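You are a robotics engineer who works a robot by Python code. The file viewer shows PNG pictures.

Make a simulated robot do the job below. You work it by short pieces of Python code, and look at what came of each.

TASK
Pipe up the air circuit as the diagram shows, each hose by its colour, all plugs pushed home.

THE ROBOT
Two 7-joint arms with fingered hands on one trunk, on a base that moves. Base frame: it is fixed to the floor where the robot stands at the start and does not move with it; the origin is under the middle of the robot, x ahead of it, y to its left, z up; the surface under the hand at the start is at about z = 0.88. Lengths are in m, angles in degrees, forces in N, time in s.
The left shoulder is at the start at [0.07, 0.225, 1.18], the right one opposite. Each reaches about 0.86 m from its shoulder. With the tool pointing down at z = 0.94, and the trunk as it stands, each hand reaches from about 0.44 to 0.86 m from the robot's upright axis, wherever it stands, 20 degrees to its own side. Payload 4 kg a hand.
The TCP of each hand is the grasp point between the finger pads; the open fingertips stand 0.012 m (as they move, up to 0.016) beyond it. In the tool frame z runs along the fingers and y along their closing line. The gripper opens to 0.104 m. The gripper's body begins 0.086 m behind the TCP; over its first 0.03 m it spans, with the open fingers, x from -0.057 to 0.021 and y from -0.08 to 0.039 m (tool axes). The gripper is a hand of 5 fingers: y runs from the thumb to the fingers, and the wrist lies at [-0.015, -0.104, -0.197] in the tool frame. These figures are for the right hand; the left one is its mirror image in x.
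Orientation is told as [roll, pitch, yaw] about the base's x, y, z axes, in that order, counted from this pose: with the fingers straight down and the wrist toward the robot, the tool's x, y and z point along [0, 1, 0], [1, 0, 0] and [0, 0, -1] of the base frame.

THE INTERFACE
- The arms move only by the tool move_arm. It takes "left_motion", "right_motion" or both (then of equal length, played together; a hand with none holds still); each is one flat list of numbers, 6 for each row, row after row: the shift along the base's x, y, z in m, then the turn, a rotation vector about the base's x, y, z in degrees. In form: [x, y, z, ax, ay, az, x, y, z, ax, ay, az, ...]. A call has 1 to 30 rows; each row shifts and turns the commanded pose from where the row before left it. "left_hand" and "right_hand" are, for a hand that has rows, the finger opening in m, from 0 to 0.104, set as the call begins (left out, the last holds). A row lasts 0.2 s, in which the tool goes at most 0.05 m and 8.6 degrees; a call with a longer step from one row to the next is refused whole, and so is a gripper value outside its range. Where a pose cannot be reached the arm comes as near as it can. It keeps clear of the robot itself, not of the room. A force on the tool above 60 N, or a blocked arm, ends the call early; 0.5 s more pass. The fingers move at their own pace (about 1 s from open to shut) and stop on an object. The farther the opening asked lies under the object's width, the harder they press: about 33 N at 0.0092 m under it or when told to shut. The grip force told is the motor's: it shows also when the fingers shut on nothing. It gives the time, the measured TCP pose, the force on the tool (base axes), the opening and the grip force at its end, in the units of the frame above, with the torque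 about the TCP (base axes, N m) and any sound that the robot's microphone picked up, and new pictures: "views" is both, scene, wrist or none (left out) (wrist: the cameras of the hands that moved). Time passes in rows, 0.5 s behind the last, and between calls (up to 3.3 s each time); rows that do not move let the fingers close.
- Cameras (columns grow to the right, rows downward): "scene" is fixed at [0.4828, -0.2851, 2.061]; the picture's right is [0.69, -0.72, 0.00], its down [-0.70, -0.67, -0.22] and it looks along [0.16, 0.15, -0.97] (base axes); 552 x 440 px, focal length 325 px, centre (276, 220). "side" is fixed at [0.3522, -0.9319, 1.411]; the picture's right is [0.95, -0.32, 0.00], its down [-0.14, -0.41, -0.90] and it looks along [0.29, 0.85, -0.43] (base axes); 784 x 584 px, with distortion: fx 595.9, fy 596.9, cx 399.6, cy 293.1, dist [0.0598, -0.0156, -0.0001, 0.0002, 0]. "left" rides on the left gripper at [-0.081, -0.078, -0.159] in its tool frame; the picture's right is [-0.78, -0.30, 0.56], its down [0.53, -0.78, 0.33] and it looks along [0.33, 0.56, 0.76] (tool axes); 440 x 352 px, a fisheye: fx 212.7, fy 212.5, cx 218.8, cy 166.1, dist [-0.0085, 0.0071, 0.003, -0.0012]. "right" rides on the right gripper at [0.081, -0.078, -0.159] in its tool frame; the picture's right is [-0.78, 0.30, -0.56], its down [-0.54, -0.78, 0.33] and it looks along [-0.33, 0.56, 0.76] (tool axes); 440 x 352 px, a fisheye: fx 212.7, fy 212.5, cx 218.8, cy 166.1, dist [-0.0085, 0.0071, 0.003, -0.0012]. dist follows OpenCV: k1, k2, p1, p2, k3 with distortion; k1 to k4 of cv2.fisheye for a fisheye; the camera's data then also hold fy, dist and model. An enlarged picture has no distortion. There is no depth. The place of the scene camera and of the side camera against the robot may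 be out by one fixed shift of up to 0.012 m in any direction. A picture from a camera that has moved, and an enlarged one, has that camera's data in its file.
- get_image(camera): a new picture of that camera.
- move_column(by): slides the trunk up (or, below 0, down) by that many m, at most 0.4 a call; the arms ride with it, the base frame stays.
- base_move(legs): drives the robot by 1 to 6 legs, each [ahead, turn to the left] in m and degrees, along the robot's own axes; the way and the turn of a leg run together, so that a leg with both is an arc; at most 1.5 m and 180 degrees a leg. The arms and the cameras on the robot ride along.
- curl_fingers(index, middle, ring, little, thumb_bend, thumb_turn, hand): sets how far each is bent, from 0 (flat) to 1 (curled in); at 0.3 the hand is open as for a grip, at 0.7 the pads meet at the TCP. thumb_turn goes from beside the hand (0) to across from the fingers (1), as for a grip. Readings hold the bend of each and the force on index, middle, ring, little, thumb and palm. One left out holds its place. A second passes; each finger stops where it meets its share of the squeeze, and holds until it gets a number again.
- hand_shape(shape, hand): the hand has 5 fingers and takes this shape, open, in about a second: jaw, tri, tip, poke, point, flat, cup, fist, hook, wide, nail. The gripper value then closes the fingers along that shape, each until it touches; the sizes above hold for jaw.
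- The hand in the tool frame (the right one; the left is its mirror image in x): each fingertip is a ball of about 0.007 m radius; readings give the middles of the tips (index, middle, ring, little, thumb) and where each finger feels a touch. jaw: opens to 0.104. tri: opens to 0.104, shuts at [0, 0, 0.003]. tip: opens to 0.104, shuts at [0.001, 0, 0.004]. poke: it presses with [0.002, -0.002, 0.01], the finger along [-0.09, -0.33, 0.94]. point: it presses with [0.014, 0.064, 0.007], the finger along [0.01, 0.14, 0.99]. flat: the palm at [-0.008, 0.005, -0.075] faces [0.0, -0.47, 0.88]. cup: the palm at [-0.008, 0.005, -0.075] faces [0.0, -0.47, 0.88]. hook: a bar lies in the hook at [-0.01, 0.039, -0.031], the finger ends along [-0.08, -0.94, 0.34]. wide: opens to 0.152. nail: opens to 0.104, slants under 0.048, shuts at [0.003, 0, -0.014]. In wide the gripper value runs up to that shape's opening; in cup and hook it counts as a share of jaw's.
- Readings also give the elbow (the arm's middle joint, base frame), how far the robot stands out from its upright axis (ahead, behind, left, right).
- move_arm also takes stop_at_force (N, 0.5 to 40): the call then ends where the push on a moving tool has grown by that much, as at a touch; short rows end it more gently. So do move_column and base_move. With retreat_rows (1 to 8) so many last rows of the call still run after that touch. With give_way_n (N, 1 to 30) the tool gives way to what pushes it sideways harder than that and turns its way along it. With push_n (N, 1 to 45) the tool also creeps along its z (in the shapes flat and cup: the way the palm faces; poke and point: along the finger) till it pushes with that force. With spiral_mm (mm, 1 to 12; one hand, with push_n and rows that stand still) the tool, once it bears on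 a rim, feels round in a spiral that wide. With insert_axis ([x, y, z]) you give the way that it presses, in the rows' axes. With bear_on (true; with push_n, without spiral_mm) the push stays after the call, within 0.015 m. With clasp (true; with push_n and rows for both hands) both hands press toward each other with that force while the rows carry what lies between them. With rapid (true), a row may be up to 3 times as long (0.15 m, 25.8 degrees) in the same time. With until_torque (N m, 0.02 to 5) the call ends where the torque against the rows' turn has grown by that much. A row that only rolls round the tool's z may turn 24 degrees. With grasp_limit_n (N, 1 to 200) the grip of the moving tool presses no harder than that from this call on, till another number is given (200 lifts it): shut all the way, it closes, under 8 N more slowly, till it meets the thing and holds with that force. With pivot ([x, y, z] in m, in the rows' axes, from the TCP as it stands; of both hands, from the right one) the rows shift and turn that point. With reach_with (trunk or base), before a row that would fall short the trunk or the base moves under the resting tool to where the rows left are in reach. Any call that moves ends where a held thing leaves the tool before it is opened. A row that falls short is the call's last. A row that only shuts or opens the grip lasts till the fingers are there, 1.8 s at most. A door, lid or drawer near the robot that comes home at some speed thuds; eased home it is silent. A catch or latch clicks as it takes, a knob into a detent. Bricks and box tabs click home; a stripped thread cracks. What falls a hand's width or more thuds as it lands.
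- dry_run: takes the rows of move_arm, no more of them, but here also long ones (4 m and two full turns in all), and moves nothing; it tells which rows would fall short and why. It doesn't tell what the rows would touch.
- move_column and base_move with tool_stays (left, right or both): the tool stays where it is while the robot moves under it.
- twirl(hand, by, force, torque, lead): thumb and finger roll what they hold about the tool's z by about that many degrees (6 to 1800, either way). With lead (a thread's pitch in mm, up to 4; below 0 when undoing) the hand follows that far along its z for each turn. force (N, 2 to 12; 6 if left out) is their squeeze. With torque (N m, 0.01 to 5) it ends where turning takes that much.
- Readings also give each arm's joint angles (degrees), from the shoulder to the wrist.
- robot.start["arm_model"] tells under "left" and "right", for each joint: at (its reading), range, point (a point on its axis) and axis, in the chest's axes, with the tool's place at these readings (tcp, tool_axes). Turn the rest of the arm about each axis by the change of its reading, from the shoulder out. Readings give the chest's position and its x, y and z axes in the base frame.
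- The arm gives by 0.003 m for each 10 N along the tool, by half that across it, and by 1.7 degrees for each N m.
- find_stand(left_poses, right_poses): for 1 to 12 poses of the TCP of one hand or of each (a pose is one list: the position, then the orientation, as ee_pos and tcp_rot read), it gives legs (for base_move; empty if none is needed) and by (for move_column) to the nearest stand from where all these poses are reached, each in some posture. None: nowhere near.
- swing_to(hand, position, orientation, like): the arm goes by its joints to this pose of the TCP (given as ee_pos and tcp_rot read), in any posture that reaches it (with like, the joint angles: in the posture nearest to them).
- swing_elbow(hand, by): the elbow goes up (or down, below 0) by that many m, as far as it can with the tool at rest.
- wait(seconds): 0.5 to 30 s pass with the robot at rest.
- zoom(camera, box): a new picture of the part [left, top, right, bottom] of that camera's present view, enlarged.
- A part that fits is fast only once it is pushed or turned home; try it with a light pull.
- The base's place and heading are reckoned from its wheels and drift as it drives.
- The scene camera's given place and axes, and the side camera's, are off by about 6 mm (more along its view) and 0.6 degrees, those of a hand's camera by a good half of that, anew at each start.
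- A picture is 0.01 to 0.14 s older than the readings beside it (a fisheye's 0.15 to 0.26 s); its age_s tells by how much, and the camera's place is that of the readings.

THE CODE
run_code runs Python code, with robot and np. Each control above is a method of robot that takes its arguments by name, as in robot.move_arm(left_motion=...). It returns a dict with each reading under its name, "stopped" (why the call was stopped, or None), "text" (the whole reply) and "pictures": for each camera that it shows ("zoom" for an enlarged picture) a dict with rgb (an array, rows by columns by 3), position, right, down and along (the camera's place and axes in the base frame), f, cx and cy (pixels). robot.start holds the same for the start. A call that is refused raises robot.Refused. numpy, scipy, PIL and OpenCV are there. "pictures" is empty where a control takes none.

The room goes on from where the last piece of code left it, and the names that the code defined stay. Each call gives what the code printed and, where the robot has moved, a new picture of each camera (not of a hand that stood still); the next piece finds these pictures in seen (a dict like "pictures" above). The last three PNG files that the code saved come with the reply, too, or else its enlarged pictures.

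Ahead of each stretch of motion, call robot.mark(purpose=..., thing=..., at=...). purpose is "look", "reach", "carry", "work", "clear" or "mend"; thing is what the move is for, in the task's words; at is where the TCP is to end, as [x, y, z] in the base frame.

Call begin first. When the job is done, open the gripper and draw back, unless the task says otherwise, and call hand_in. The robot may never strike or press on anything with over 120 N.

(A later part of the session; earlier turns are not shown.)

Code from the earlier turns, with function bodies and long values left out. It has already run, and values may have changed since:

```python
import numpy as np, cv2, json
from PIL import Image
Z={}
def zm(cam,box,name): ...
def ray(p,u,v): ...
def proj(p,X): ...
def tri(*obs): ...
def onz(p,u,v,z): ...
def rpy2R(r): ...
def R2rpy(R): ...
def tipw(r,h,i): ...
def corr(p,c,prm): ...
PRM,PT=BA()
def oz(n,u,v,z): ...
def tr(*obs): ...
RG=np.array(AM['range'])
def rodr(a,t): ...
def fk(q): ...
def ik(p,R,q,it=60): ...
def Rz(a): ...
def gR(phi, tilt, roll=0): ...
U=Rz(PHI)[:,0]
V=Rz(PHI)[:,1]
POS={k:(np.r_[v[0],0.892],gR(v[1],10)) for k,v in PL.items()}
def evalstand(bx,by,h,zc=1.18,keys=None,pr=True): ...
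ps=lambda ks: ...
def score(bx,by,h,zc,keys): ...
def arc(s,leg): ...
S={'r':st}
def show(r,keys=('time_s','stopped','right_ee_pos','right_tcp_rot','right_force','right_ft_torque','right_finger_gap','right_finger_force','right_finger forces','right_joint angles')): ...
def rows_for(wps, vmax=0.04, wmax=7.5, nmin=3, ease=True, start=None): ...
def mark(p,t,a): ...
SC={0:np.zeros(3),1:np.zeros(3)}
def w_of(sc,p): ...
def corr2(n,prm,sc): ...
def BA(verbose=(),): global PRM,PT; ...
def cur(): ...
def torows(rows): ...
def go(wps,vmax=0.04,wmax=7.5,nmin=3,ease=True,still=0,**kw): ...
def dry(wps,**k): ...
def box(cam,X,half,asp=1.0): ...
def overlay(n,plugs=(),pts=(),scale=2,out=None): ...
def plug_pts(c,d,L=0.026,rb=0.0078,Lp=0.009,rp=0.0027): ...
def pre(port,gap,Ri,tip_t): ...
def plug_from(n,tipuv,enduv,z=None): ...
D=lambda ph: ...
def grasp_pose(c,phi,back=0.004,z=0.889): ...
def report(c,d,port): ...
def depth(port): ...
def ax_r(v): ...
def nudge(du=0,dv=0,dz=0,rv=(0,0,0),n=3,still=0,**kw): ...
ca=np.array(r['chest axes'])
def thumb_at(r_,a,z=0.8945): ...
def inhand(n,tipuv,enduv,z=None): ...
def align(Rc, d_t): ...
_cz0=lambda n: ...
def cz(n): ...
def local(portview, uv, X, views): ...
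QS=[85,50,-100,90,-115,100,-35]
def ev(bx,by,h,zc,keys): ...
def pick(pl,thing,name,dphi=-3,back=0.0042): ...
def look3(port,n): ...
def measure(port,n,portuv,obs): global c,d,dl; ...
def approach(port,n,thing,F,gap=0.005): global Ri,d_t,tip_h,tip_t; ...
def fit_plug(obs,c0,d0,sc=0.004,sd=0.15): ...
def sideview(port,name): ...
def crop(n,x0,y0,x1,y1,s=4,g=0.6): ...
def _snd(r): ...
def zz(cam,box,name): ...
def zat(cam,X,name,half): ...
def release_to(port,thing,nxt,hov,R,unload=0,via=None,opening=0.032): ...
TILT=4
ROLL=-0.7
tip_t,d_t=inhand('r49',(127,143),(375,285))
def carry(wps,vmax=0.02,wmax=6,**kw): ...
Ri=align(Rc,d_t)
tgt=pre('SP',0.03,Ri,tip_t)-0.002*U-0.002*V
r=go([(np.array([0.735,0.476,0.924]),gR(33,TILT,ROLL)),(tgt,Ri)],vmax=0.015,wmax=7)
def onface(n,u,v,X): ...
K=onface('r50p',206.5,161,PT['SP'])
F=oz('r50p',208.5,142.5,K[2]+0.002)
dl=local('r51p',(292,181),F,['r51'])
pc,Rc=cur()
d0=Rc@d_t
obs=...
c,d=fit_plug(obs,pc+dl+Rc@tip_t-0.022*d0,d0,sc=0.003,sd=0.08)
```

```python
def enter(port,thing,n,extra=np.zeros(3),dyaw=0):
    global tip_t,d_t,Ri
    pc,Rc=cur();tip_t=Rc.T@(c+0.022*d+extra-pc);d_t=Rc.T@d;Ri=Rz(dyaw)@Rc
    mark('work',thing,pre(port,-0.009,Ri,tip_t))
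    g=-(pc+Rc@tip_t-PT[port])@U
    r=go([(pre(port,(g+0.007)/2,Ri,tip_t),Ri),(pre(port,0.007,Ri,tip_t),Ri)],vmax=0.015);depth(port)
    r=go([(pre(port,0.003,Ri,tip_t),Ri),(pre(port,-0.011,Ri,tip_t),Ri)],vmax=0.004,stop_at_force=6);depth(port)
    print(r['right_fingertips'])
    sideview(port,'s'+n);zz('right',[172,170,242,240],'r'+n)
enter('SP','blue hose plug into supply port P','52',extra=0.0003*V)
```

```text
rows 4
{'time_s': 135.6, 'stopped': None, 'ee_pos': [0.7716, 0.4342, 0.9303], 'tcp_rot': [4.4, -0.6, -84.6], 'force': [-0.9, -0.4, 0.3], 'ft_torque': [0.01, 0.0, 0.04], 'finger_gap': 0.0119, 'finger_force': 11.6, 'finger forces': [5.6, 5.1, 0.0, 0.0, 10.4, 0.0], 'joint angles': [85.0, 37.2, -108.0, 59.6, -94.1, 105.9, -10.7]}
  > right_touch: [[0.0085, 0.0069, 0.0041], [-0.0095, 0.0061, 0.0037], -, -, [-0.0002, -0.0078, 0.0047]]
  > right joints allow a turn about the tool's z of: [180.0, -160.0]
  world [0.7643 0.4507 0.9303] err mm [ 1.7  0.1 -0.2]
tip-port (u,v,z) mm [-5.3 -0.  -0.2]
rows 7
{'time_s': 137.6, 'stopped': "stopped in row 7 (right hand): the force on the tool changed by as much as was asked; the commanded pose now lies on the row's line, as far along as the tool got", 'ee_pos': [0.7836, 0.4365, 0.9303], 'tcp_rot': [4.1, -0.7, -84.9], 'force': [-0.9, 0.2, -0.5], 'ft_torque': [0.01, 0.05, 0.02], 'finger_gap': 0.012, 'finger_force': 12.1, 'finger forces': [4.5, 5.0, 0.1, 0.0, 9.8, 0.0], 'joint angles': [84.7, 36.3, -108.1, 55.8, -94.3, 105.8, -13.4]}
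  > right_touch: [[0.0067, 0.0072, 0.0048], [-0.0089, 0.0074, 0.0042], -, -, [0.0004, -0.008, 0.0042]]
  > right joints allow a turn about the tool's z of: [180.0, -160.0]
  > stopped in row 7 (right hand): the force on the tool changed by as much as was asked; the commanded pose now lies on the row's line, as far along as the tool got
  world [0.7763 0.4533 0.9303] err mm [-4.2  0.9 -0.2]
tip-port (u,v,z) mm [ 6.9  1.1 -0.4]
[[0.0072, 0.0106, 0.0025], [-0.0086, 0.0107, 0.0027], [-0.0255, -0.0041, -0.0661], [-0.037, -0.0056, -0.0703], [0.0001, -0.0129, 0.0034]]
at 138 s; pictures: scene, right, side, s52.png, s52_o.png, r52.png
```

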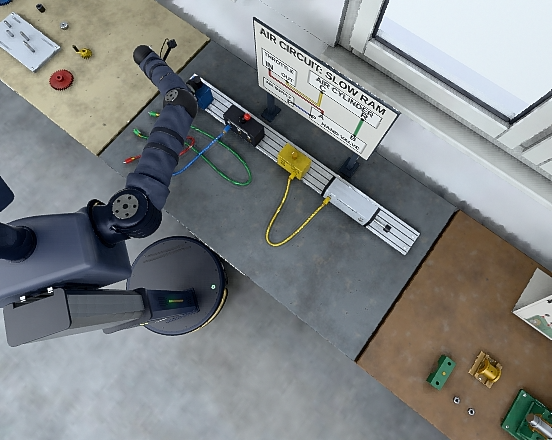

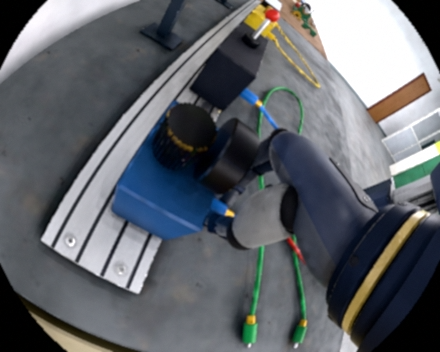

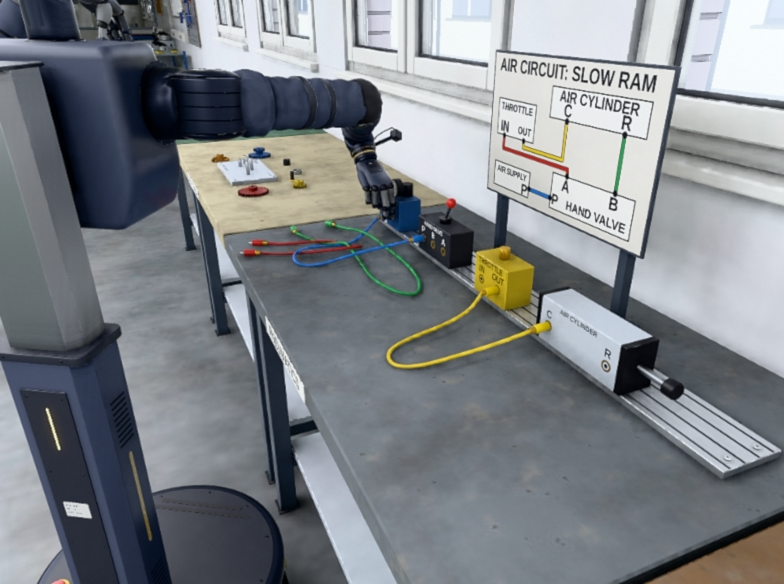

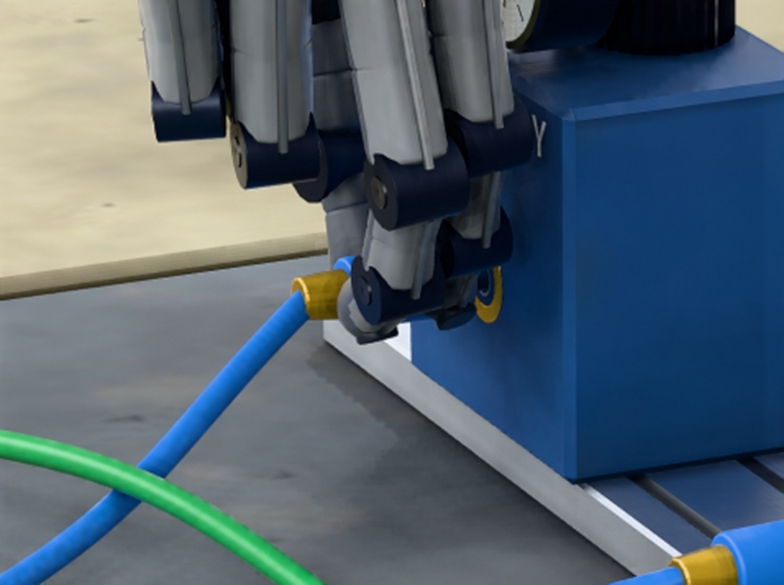

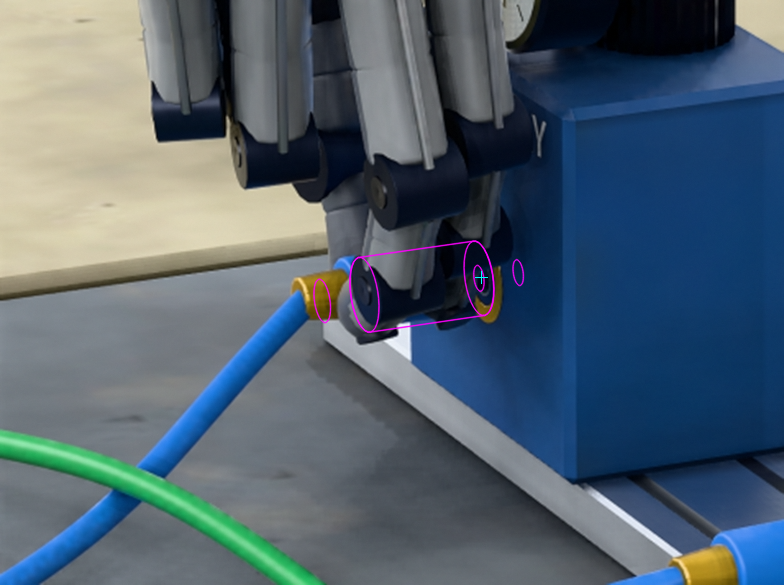

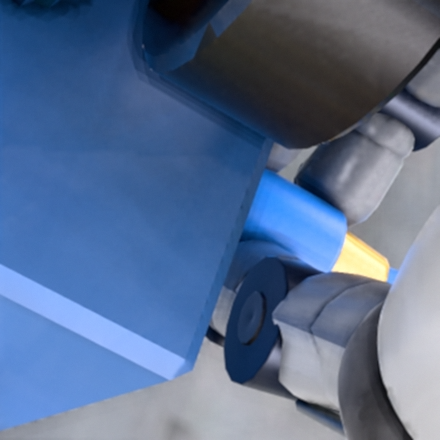

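```python
r=nudge(du=12,dv=-0.5,dz=-0.7,n=5,still=2,grasp_limit_n=20)
depth('SP');print(r['right_fingertips']);sideview('SP','s53')
```

```text
{'time_s': 139.2, 'stopped': None, 'ee_pos': [0.7898, 0.4356, 0.9315], 'tcp_rot': [4.2, -0.4, -84.9], 'force': [-12.2, -2.4, 1.5], 'ft_torque': [0.01, -0.02, -0.09], 'finger_gap': 0.0102, 'finger_force': 20.2, 'finger forces': [10.5, 9.1, 0.1, 0.0, 16.7, 0.1], 'joint angles': [84.5, 35.9, -108.2, 53.5, -94.7, 105.3, -15.3]}
  > right_mean force: [-12.46, -3.4, 0.76]
  > right_touch: [[0.0074, 0.0067, 0.0039], [-0.0096, 0.0073, 0.0039], -, -, [-0.0025, -0.0068, 0.0036]]
  > right joints allow a turn about the tool's z of: [190.0, -150.0]
  > heard: snap
tip-port (u,v,z) mm [13.  -0.2  0.9]
[[0.0072, 0.0106, 0.0025], [-0.0096, 0.0119, 0.0033], [-0.0255, -0.0041, -0.0661], [-0.037, -0.0056, -0.0703], [-0.0016, -0.0118, 0.0022]]
at 139 s; pictures: scene, right, side, s53.png, s53_o.png
```

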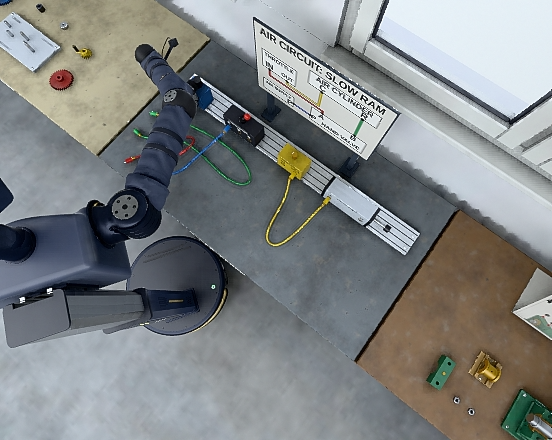

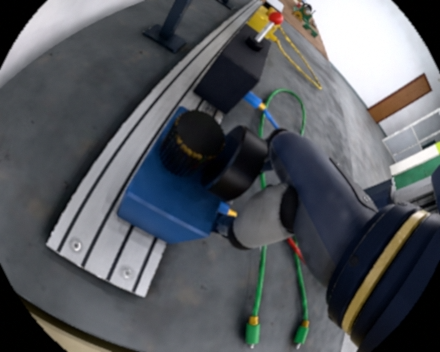

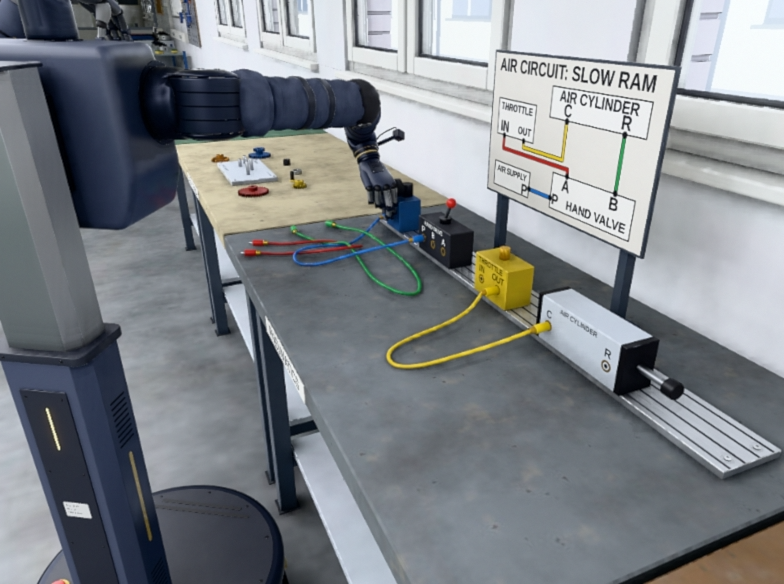

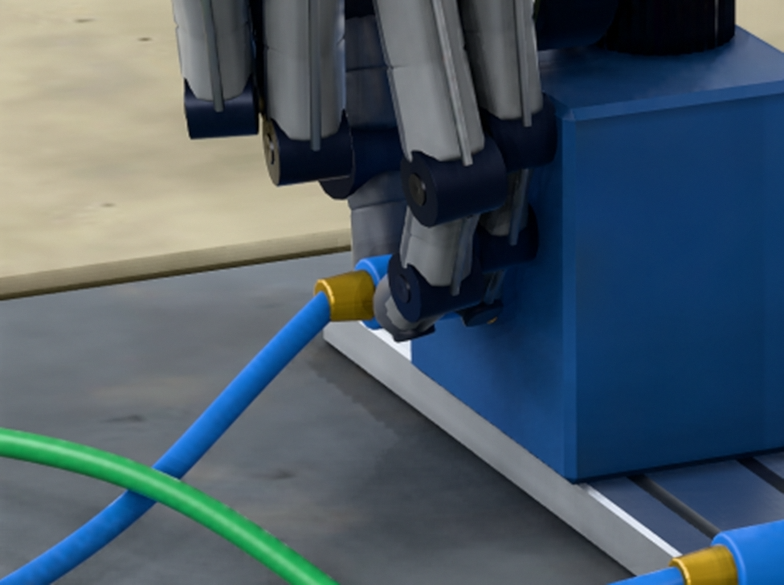

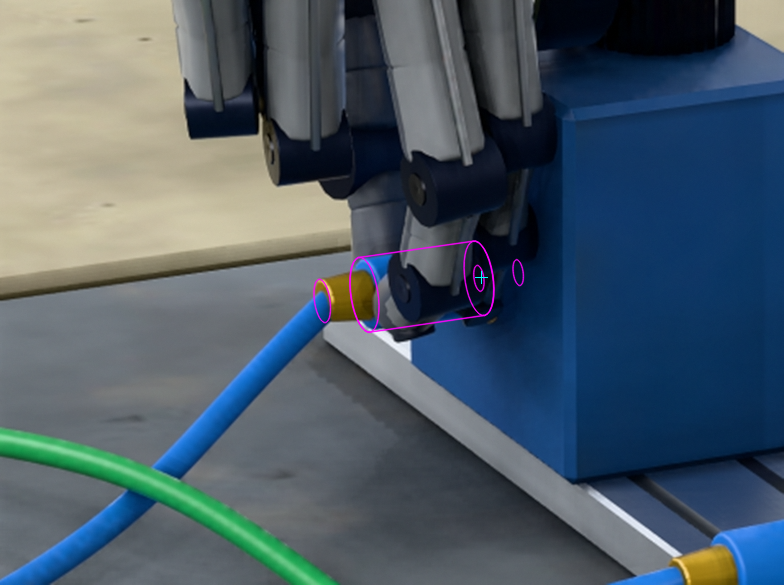

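```python
zz('side',[232,205,432,305],'s54');zz('scene',[112,100,202,185],'t54');zz('side',[232,212,342,282],'s54b')
```

```text
at 139 s; pictures: s54.png, t54.png, s54b.png
```

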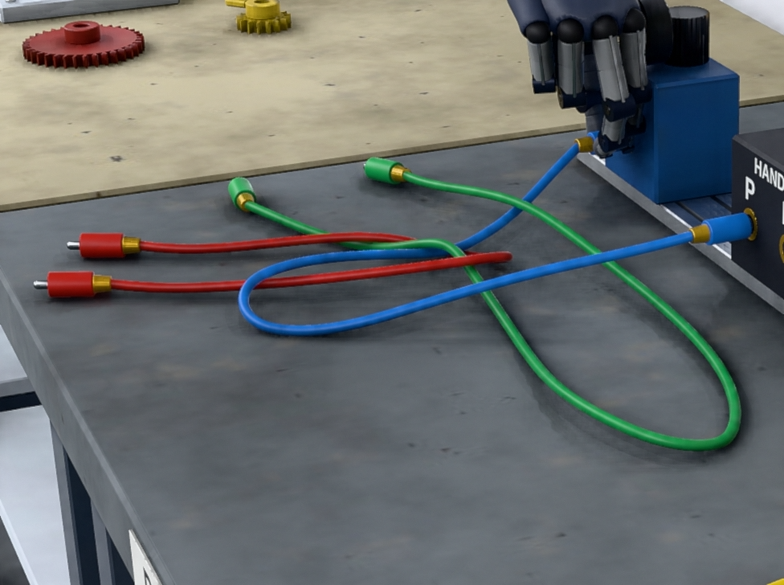

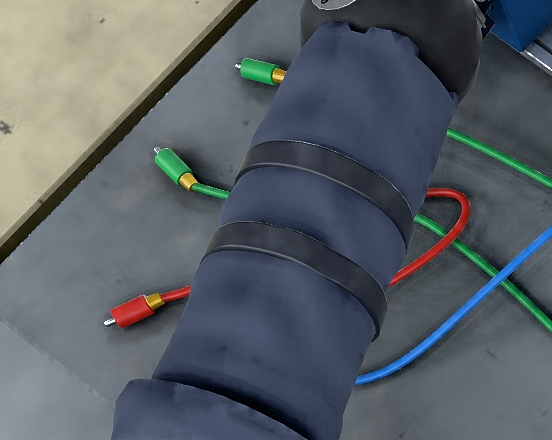

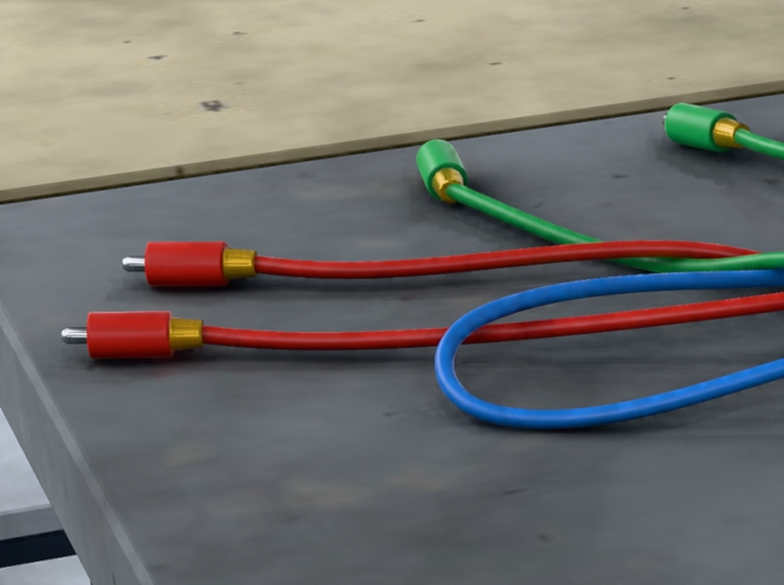

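```python
r1=plug_from('s54b',(124,264),(256,262));r2=plug_from('s54b',(62,336),(202,332))
print(plug_from('t54',(104,324),(163,299)))
g1=plug_from('t54',(235,65),(286,78));g2=plug_from('t54',(154,148),(194,186))
def hz(n,pts,z=0.886): return np.array([oz(n,u,v,z)[:2] for u,v in pts])
HB=hz('s54',[(465,247),(400,252),(300,262),(250,285),(245,315),(290,332),(380,316),(480,287)],0.889)
HR=hz('s54',[(140,245),(250,243),(340,238),(400,240),(510,257),(420,265),(300,280),(200,287),(110,285)],0.888)
HG=hz('s54',[(405,178),(480,192),(530,212),(605,260),(690,335),(735,400),(720,438),(660,436),(560,385),(485,290),(450,247),(350,245),(250,207)],0.886)
print(HB.round(3).tolist());print(HR.round(3).tolist());print(HG.round(3).tolist())
import matplotlib
r=S['r'];ca=np.array(r['chest axes']);hh=np.degrees(np.arctan2(ca[0][1],ca[0][0]))+np.degrees(SC[2][2]);cp=w_of(SC[2],r['chest position']);print(cp,hh)
for k,v in (('r1',r1),('r2',r2),('g1',g1),('g2',g2)): POS[k]=grasp_pose(v[0],v[1],z=0.892)
ev(cp[0],cp[1],hh,cp[2],['r1','r2','g1','g2'])
for k in ('r1','r2','g1','g2'):
    pc,Rc=cur();p,R=POS[k];ph={'r1':r1,'r2':r2,'g1':g1,'g2':g2}[k][1]
    try:
        print(k);dry([(pc-0.03*U+[0,0,0.04],Rc),((pc+p)/2*[1,1,0]+[0,0,0.97],gR(ph/2,4)),(p+[0,0,0.03],R),(p,R)],wmax=8.3,vmax=0.045)
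    except Exception as e: print(e)
```

```text
plug [0.4598 0.4676 0.8882] phi 163.3 len 0.0447
plug [0.4342 0.4073 0.8882] phi 165.3 len 0.0452
plug [0.459  0.4715 0.8882] phi 159.1 len 0.0462
(array([0.459 , 0.4715, 0.8882]), 159.08679010059728)
plug [0.6553 0.5521 0.8882] phi 118.1 len 0.0416
plug [0.5569 0.5392 0.8882] phi 90.3 len 0.0459
[[0.67, 0.388], [0.63, 0.393], [0.569, 0.396], [0.534, 0.369], [0.523, 0.323], [0.543, 0.289], [0.596, 0.296], [0.662, 0.321]]
[[0.481, 0.461], [0.546, 0.442], [0.601, 0.432], [0.636, 0.416], [0.693, 0.365], [0.637, 0.37], [0.564, 0.369], [0.506, 0.378], [0.455, 0.399]]
[[0.667, 0.536], [0.707, 0.492], [0.728, 0.444], [0.747, 0.346], [0.758, 0.218], [0.751, 0.126], [0.727, 0.085], [0.699, 0.097], [0.668, 0.176], [0.665, 0.322], [0.663, 0.399], [0.605, 0.423], [0.558, 0.513]]
Traceback (most recent call last):
  File "code86", line 10, in <module>
    import matplotlib
ModuleNotFoundError: No module named 'matplotlib'
at 139 s; pictures: none, as the robot has not moved
```

```python
print(cur())
```

```text
(array([0.7825, 0.4525, 0.9315]), array([[ 0.9915,  0.1071,  0.0736],
       [ 0.1073, -0.9942,  0.0009],
       [ 0.0732,  0.007 , -0.9973]]))
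at 139 s; pictures: none, as the robot has not moved
```

```python
p=robot.get_image(camera='scene')['pictures']['scene'];Image.fromarray(cv2.resize(p['rgb'],None,fx=2,fy=2,interpolation=cv2.INTER_CUBIC)).save('sc.png')
p=robot.get_image(camera='side')['pictures']['side'];Image.fromarray(p['rgb']).save('sd.png')
zat('scene',np.array([0.62,0.35,0.89]),'ov',70)
print(r1,r2,g1,g2)
```

```text
(array([0.4598, 0.4676, 0.8882]), 163.25485147702568) (array([0.4342, 0.4073, 0.8882]), 165.30893801042313) (array([0.6553, 0.5521, 0.8882]), 118.14943100799051) (array([0.5569, 0.5392, 0.8882]), 90.25377257014394)
at 139 s; pictures: sc.png, sd.png, ov.png
```

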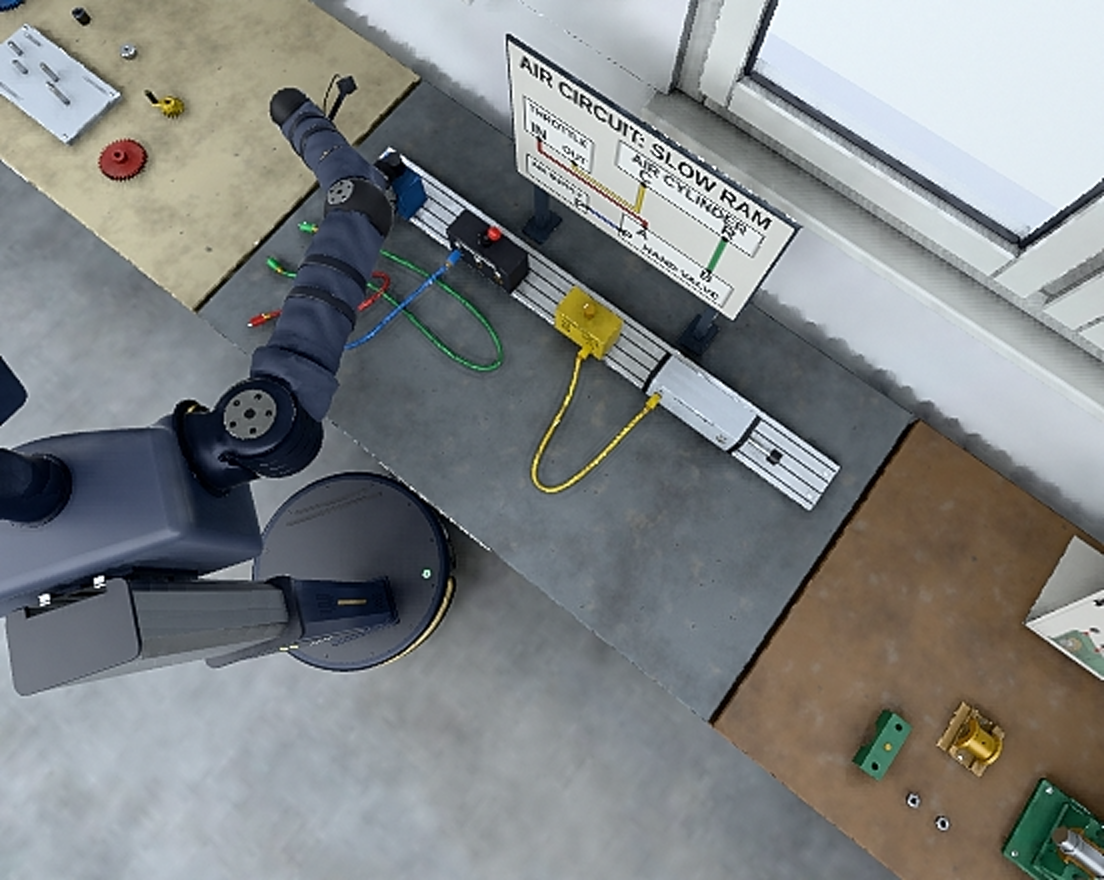

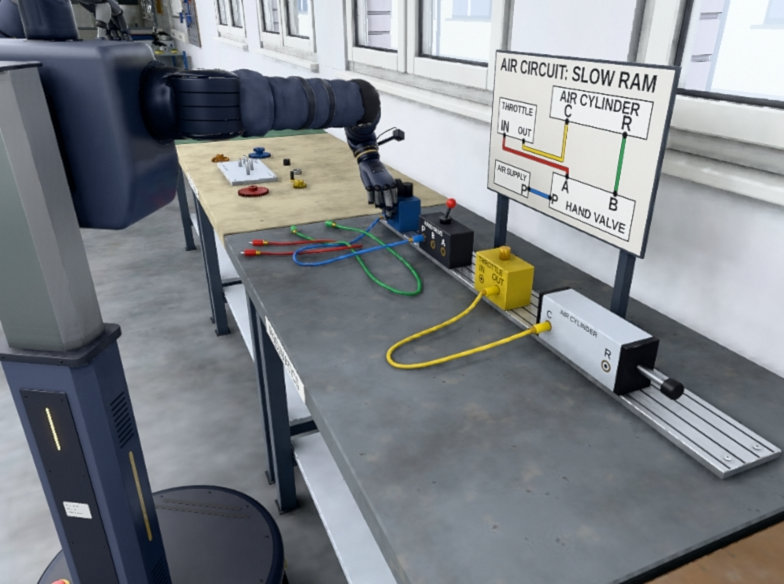

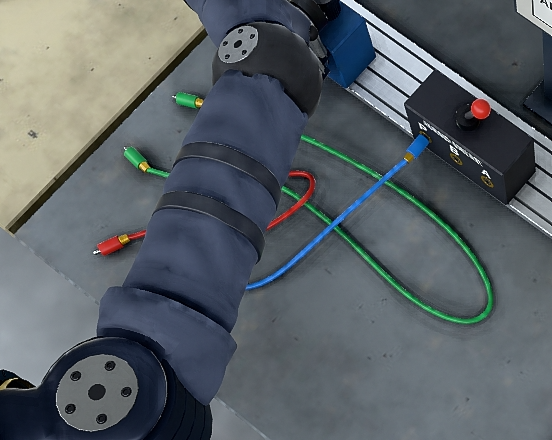

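```python
zz('side',[230,185,450,305],'kn')
from PIL import Image
Image.open('kn.png').resize((1176,int(1176*Z['kn']['rgb'].shape[0]/Z['kn']['rgb'].shape[1])),Image.BICUBIC).save('kn2.png')
def best(bx,by,h,zc,p,R,n=12):
    out=[];rng=np.random.default_rng(0)
    for i in range(n):
        q0=np.array(QS,float) if i==0 else RG[:,0]+(RG[:,1]-RG[:,0])*rng.random(7)
        q,err,m,pts=ik(Rz(-h)@(p-np.array([bx,by,zc])),Rz(-h)@R,q0)
        if err<0.001: out.append((round(m),q.round(0).tolist(),(Rz(h)@pts[3]+[bx,by,zc]).round(2).tolist()))
    return sorted(out,reverse=True)[:3]
for nm,pl in (('r1',r1),('r2',r2),('g1',g1),('g2',g2)):
    p,R=grasp_pose(*pl)
    print(nm,best(0.151,0.161,62.4,1.26,p,R))
```

```text
r1 [(14, [63.0, 54.0, -100.0, 130.0, 19.0, -65.0, 85.0], [0.69, 0.17, 1.16]), (3, [58.0, 54.0, -94.0, 130.0, -161.0, 66.0, -98.0], [0.69, 0.16, 1.15]), (3, [56.0, 54.0, -92.0, 130.0, -161.0, 67.0, -100.0], [0.69, 0.15, 1.14])]
r2 [(4, [58.0, 58.0, -103.0, 140.0, 9.0, -70.0, 87.0], [0.7, 0.14, 1.15])]
g1 [(21, [80.0, 48.0, -108.0, 100.0, -143.0, 69.0, -72.0], [0.69, 0.22, 1.21]), (20, [77.0, 48.0, -104.0, 100.0, -144.0, 70.0, -74.0], [0.69, 0.21, 1.2]), (17, [69.0, 49.0, -94.0, 100.0, -147.0, 73.0, -78.0], [0.69, 0.2, 1.18])]
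g2 [(26, [89.0, 27.0, -121.0, 103.0, -125.0, 89.0, -31.0], [0.64, 0.32, 1.24]), (25, [87.0, 28.0, -118.0, 103.0, -126.0, 90.0, -32.0], [0.65, 0.32, 1.23]), (23, [85.0, 29.0, -115.0, 103.0, -128.0, 92.0, -34.0], [0.65, 0.31, 1.22])]
at 139 s; pictures: kn.png, kn2.png
```

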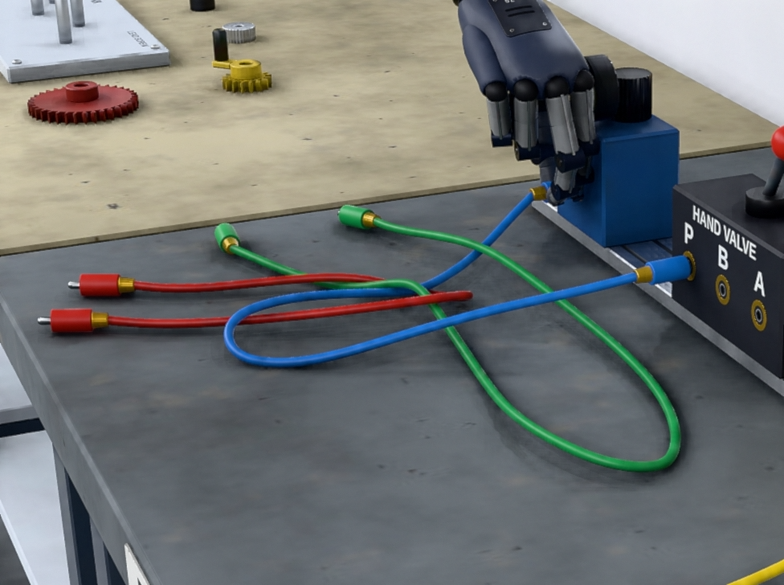

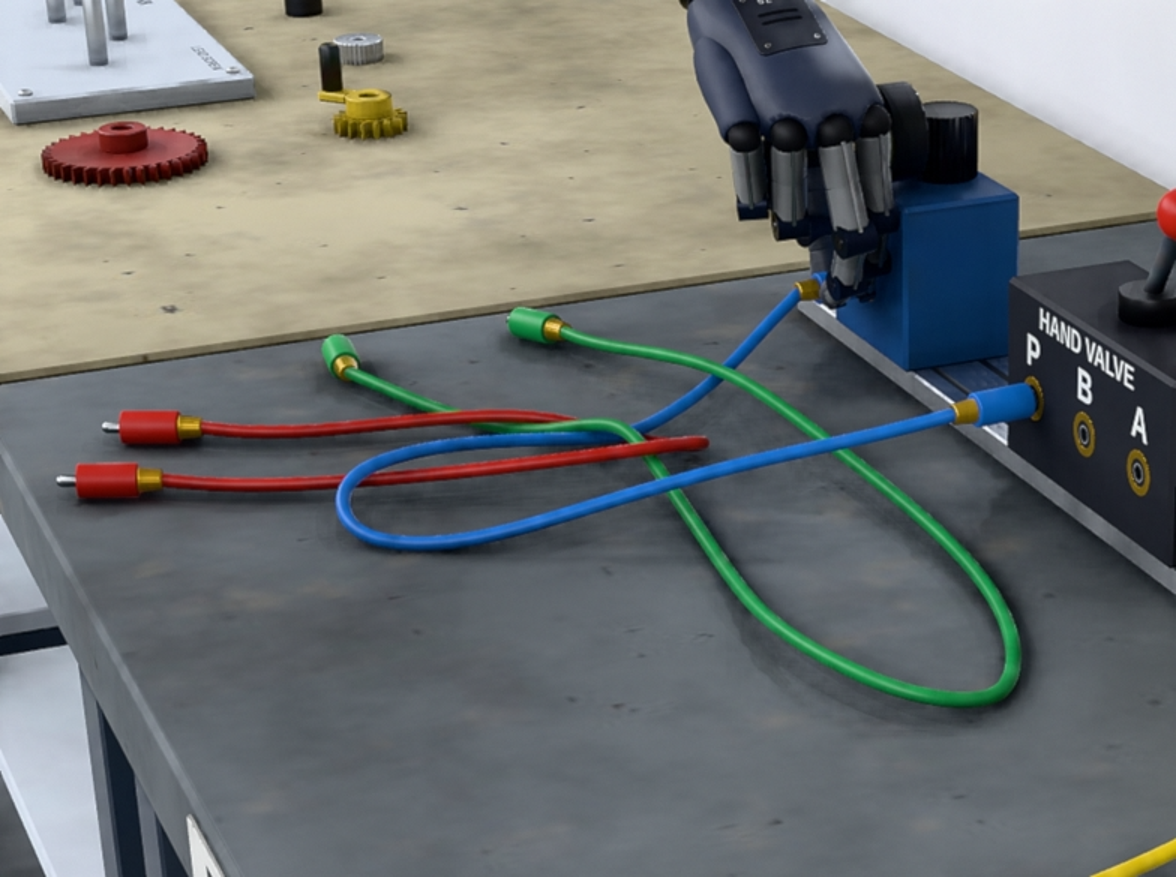

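```python
ims=[]
for k in ['P','OUT','C']:
    dist=np.linalg.norm(PT[k]-np.array([0.3522,-0.9319,1.411]))
    zat('side',PT[k]-0.008*U,'z'+k,12*1.38/dist)
    overlay('z'+k,[(PT[k]-0.0137*U,U)],[PT[k]],scale=1)
    ims.append(np.vstack([Z['z'+k]['rgb'][:580,:760],np.array(Image.open('z'+k+'_o.png'))[:580,:760]]))
Image.fromarray(np.hstack(ims)).resize((1520,773),Image.BICUBIC).save('cmp.png')
```

```text
at 139 s; pictures: zC.png, zC_o.png, cmp.png
```

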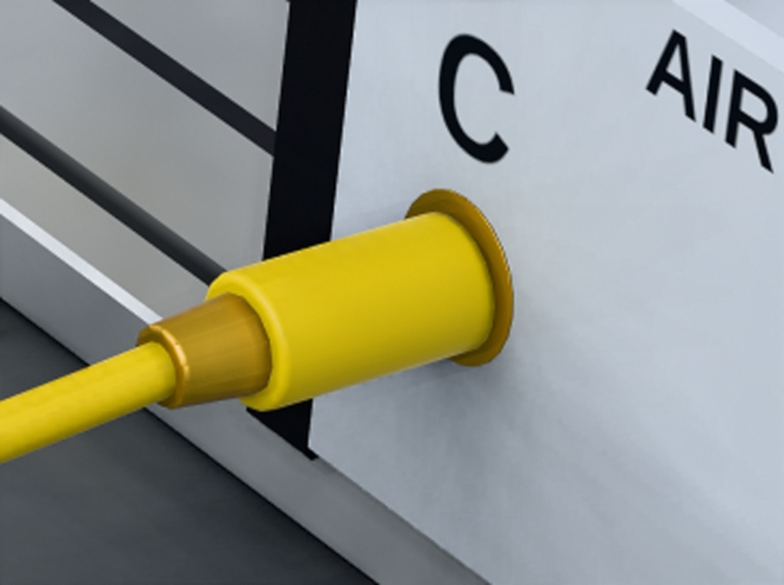

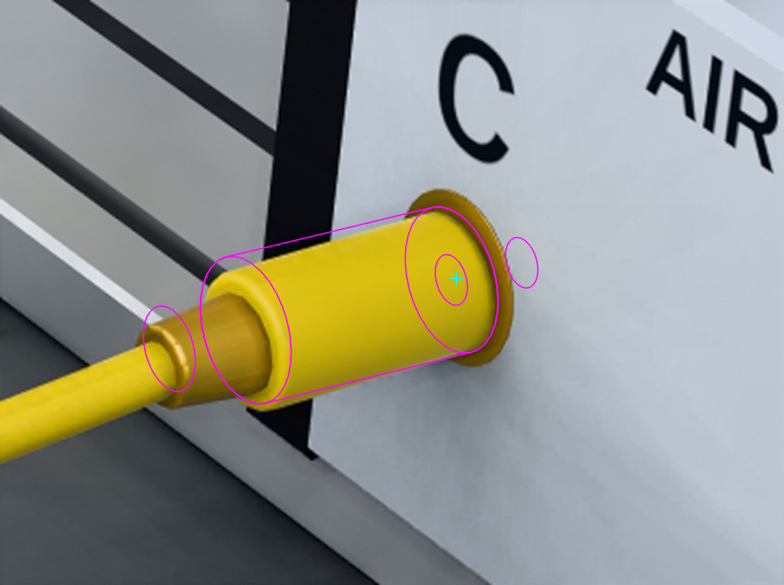

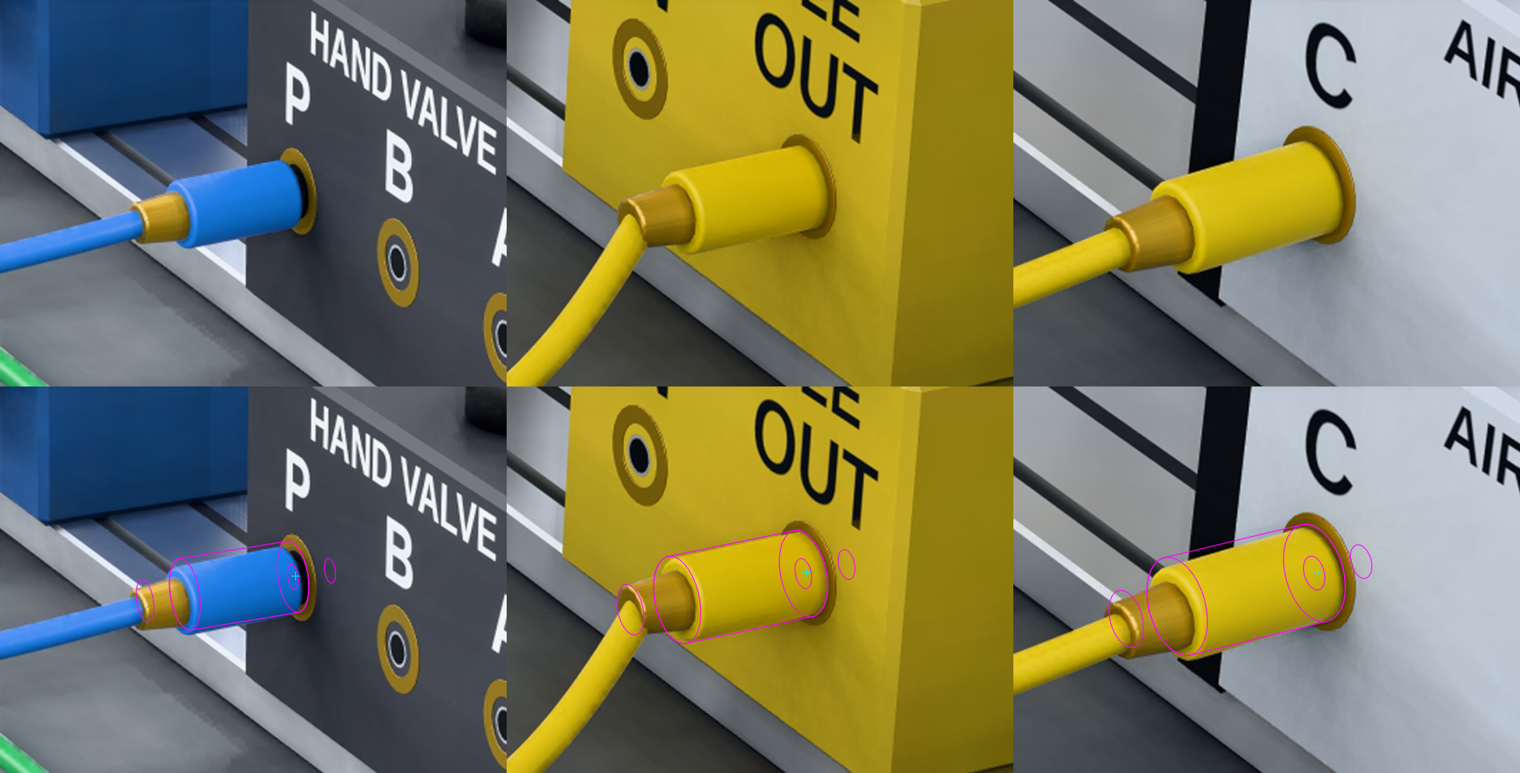

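```python
RP=gR(2.5,TILT,ROLL);pP=np.array([0.7936,0.274,0.926])-0.002*U
pc,Rc=cur()
r=release_to('SP','blue hose plug at air supply','blue hose plug at valve P',pP+[0,0,0.028],RP,unload=-5,via=[(pP-0.012*U+0.06*V+[0,0,0.04],RP)])
zat('side',PT['SP']-0.008*U,'zSP',11);zat('side',PT['P']-0.008*U,'zP',22);zz('right',[162,160,252,250],'rP')
```

```text
{'time_s': 139.9, 'stopped': None, 'ee_pos': [0.7901, 0.4357, 0.9311], 'tcp_rot': [4.7, -0.4, -85.0], 'force': [-2.0, 0.4, 0.2], 'ft_torque': [-0.02, -0.06, -0.06], 'finger_gap': 0.0143, 'finger_force': 0.0, 'finger forces': [2.8, 0.1, 0.0, 0.0, 0.3, 0.0], 'joint angles': [84.6, 36.2, -108.1, 54.4, -94.8, 105.2, -14.3]}
  > right_touch: [[0.0165, 0.0316, -0.0343], -, -, -, -]
  > right joints allow a turn about the tool's z of: [190.0, -160.0]
rows 9
{'time_s': 142.4, 'stopped': None, 'ee_pos': [0.796, 0.2573, 0.9529], 'tcp_rot': [3.6, -0.7, -88.5], 'force': [0.4, -0.7, 0.5], 'ft_torque': [0.0, -0.03, 0.0], 'finger_gap': 0.0325, 'finger_force': 0.1, 'finger forces': [0.1, 0.0, 0.0, 0.1, 0.0, 0.0], 'joint angles': [91.6, 68.1, -113.4, 90.4, -97.6, 105.1, -6.4]}
  > right joints allow a turn about the tool's z of: [190.0, -150.0]
  world [0.7919 0.2743 0.9529] err mm [ 0.3  0.5 -1.1]
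at 142 s; pictures: scene, right, side, zSP.png, zP.png, rP.png
```

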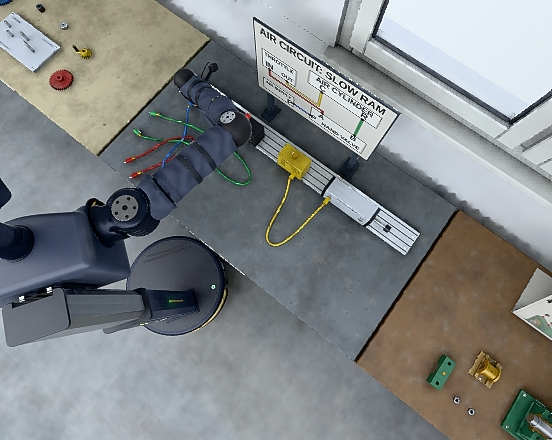

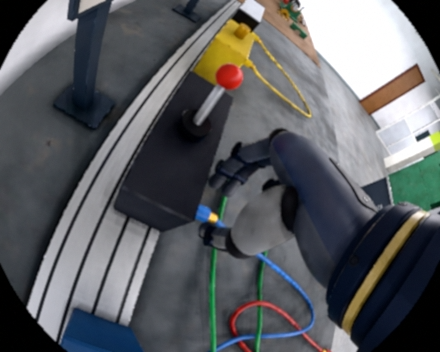

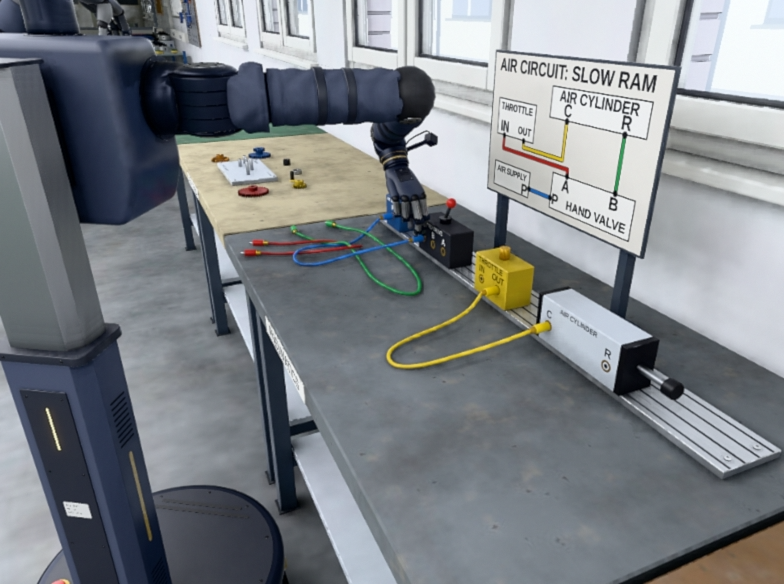

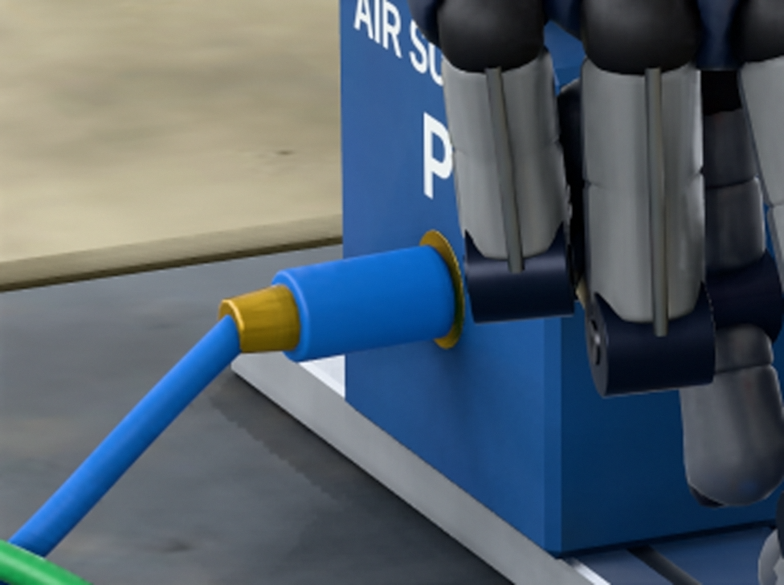

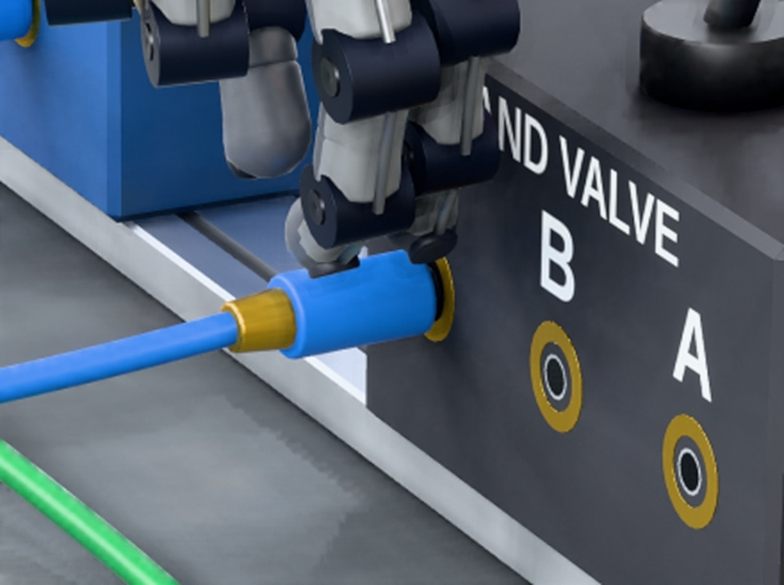

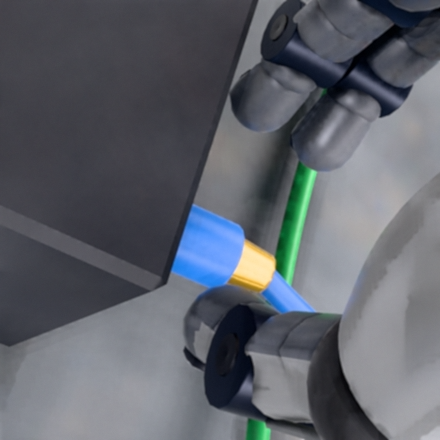

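```python
pc,Rc=cur();ft=np.array(S['r']['right_fingertips']);print(ft)
tips=[pc+Rc@ft[i] for i in (0,1,4)]
for t in tips: e=t-PT['P'];print(np.round([e@U*1e3,e@V*1e3,e[2]*1e3],1))
overlay('zP',[(PT['P']-0.015*U,U)],tips,scale=1);overlay('rP',[(PT['P']-0.015*U,U)],tips,scale=2)
```

```text
[[ 0.0092  0.0225  0.0044]
 [-0.0086  0.0221  0.0038]
 [-0.0247 -0.0075 -0.0565]
 [-0.0361 -0.0082 -0.0625]
 [ 0.0002 -0.0235  0.0031]]
[-16.4 -26.1  25. ]
[-34.1 -24.8  24.4]
[-23.   20.3  25.1]
at 142 s; pictures: zP_o.png, rP_o.png
```

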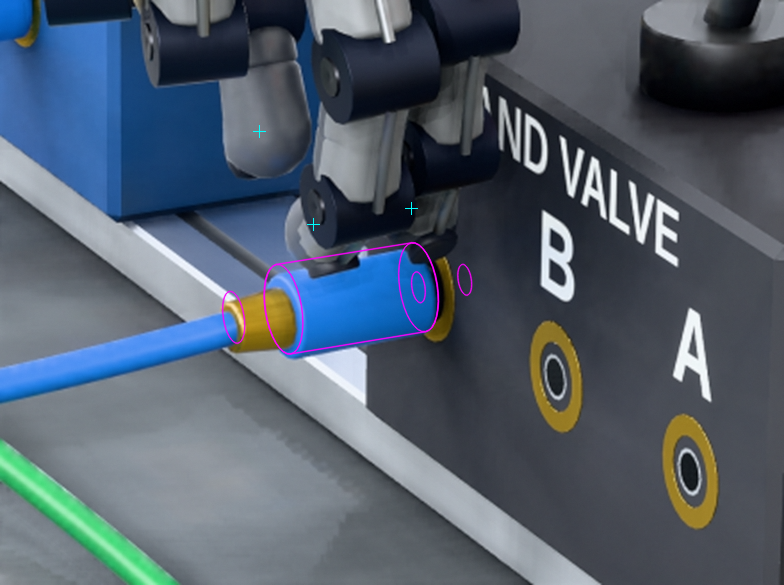

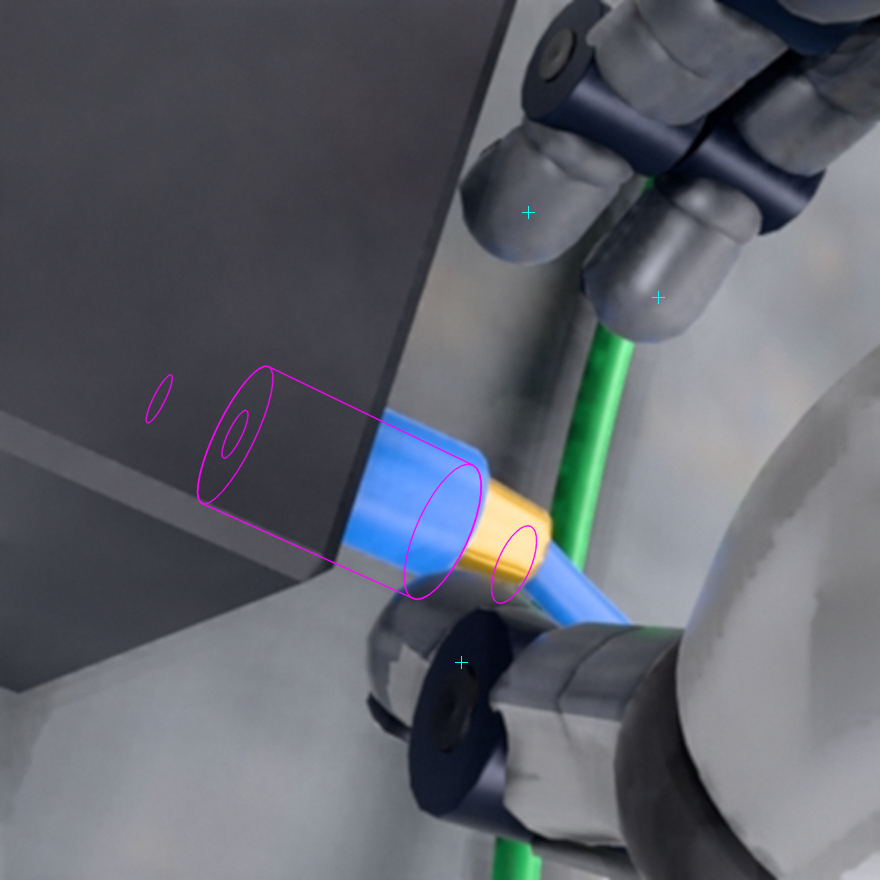

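```python
RP=gR(4,TILT,ROLL);pP=cur()[0]*[1,1,0]+[0,0,0.9265]+0.001*U+0.0003*V
mark('reach','blue hose plug at valve P',pP)
r=go([(pP,RP)],vmax=0.01)
r=show(robot.move_arm(right_motion=[0.]*6*3,right_hand=0.0,grasp_limit_n=12));print(r['right_fingertips'])
zat('side',PT['P']-0.008*U,'zP',16);zz('right',[172,170,242,240],'rP')
```

```text
rows 5
{'time_s': 143.6, 'stopped': None, 'ee_pos': [0.7962, 0.2581, 0.9274], 'tcp_rot': [4.4, -0.7, -87.1], 'force': [0.6, 0.5, 0.4], 'ft_torque': [-0.01, -0.03, -0.04], 'finger_gap': 0.0325, 'finger_force': 0.1, 'finger forces': [0.0, 0.0, 0.0, 0.0, 0.1, 0.1], 'joint angles': [88.5, 66.7, -114.1, 89.3, -99.3, 101.3, -6.3]}
  > right joints allow a turn about the tool's z of: [190.0, -150.0]
  world [0.7921 0.2751 0.9274] err mm [-0.8  0.4  0.9]
{'time_s': 145.7, 'stopped': None, 'ee_pos': [0.7959, 0.2581, 0.9275], 'tcp_rot': [4.3, -0.7, -87.1], 'force': [-0.5, -0.9, -0.5], 'ft_torque': [0.03, -0.01, -0.03], 'finger_gap': 0.0084, 'finger_force': 11.9, 'finger forces': [6.5, 5.7, 0.1, 0.0, 11.2, 0.0], 'joint angles': [88.5, 66.7, -114.1, 89.4, -99.3, 101.3, -6.3]}
  > right_mean force: [-0.23, -0.24, 0.12]
  > right_touch: [[0.0084, 0.0053, 0.0035], [-0.006, 0.0052, 0.0049], -, -, [-0.0004, -0.0096, 0.0024]]
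  > right joints allow a turn about the tool's z of: [190.0, -150.0]
[[0.0093, 0.0085, 0.005], [-0.0085, 0.0109, 0.0047], [-0.0255, -0.0072, -0.0625], [-0.0357, -0.0068, -0.0683], [0.0003, -0.0143, 0.0032]]
at 146 s; pictures: scene, right, side, zP.png, rP.png
```

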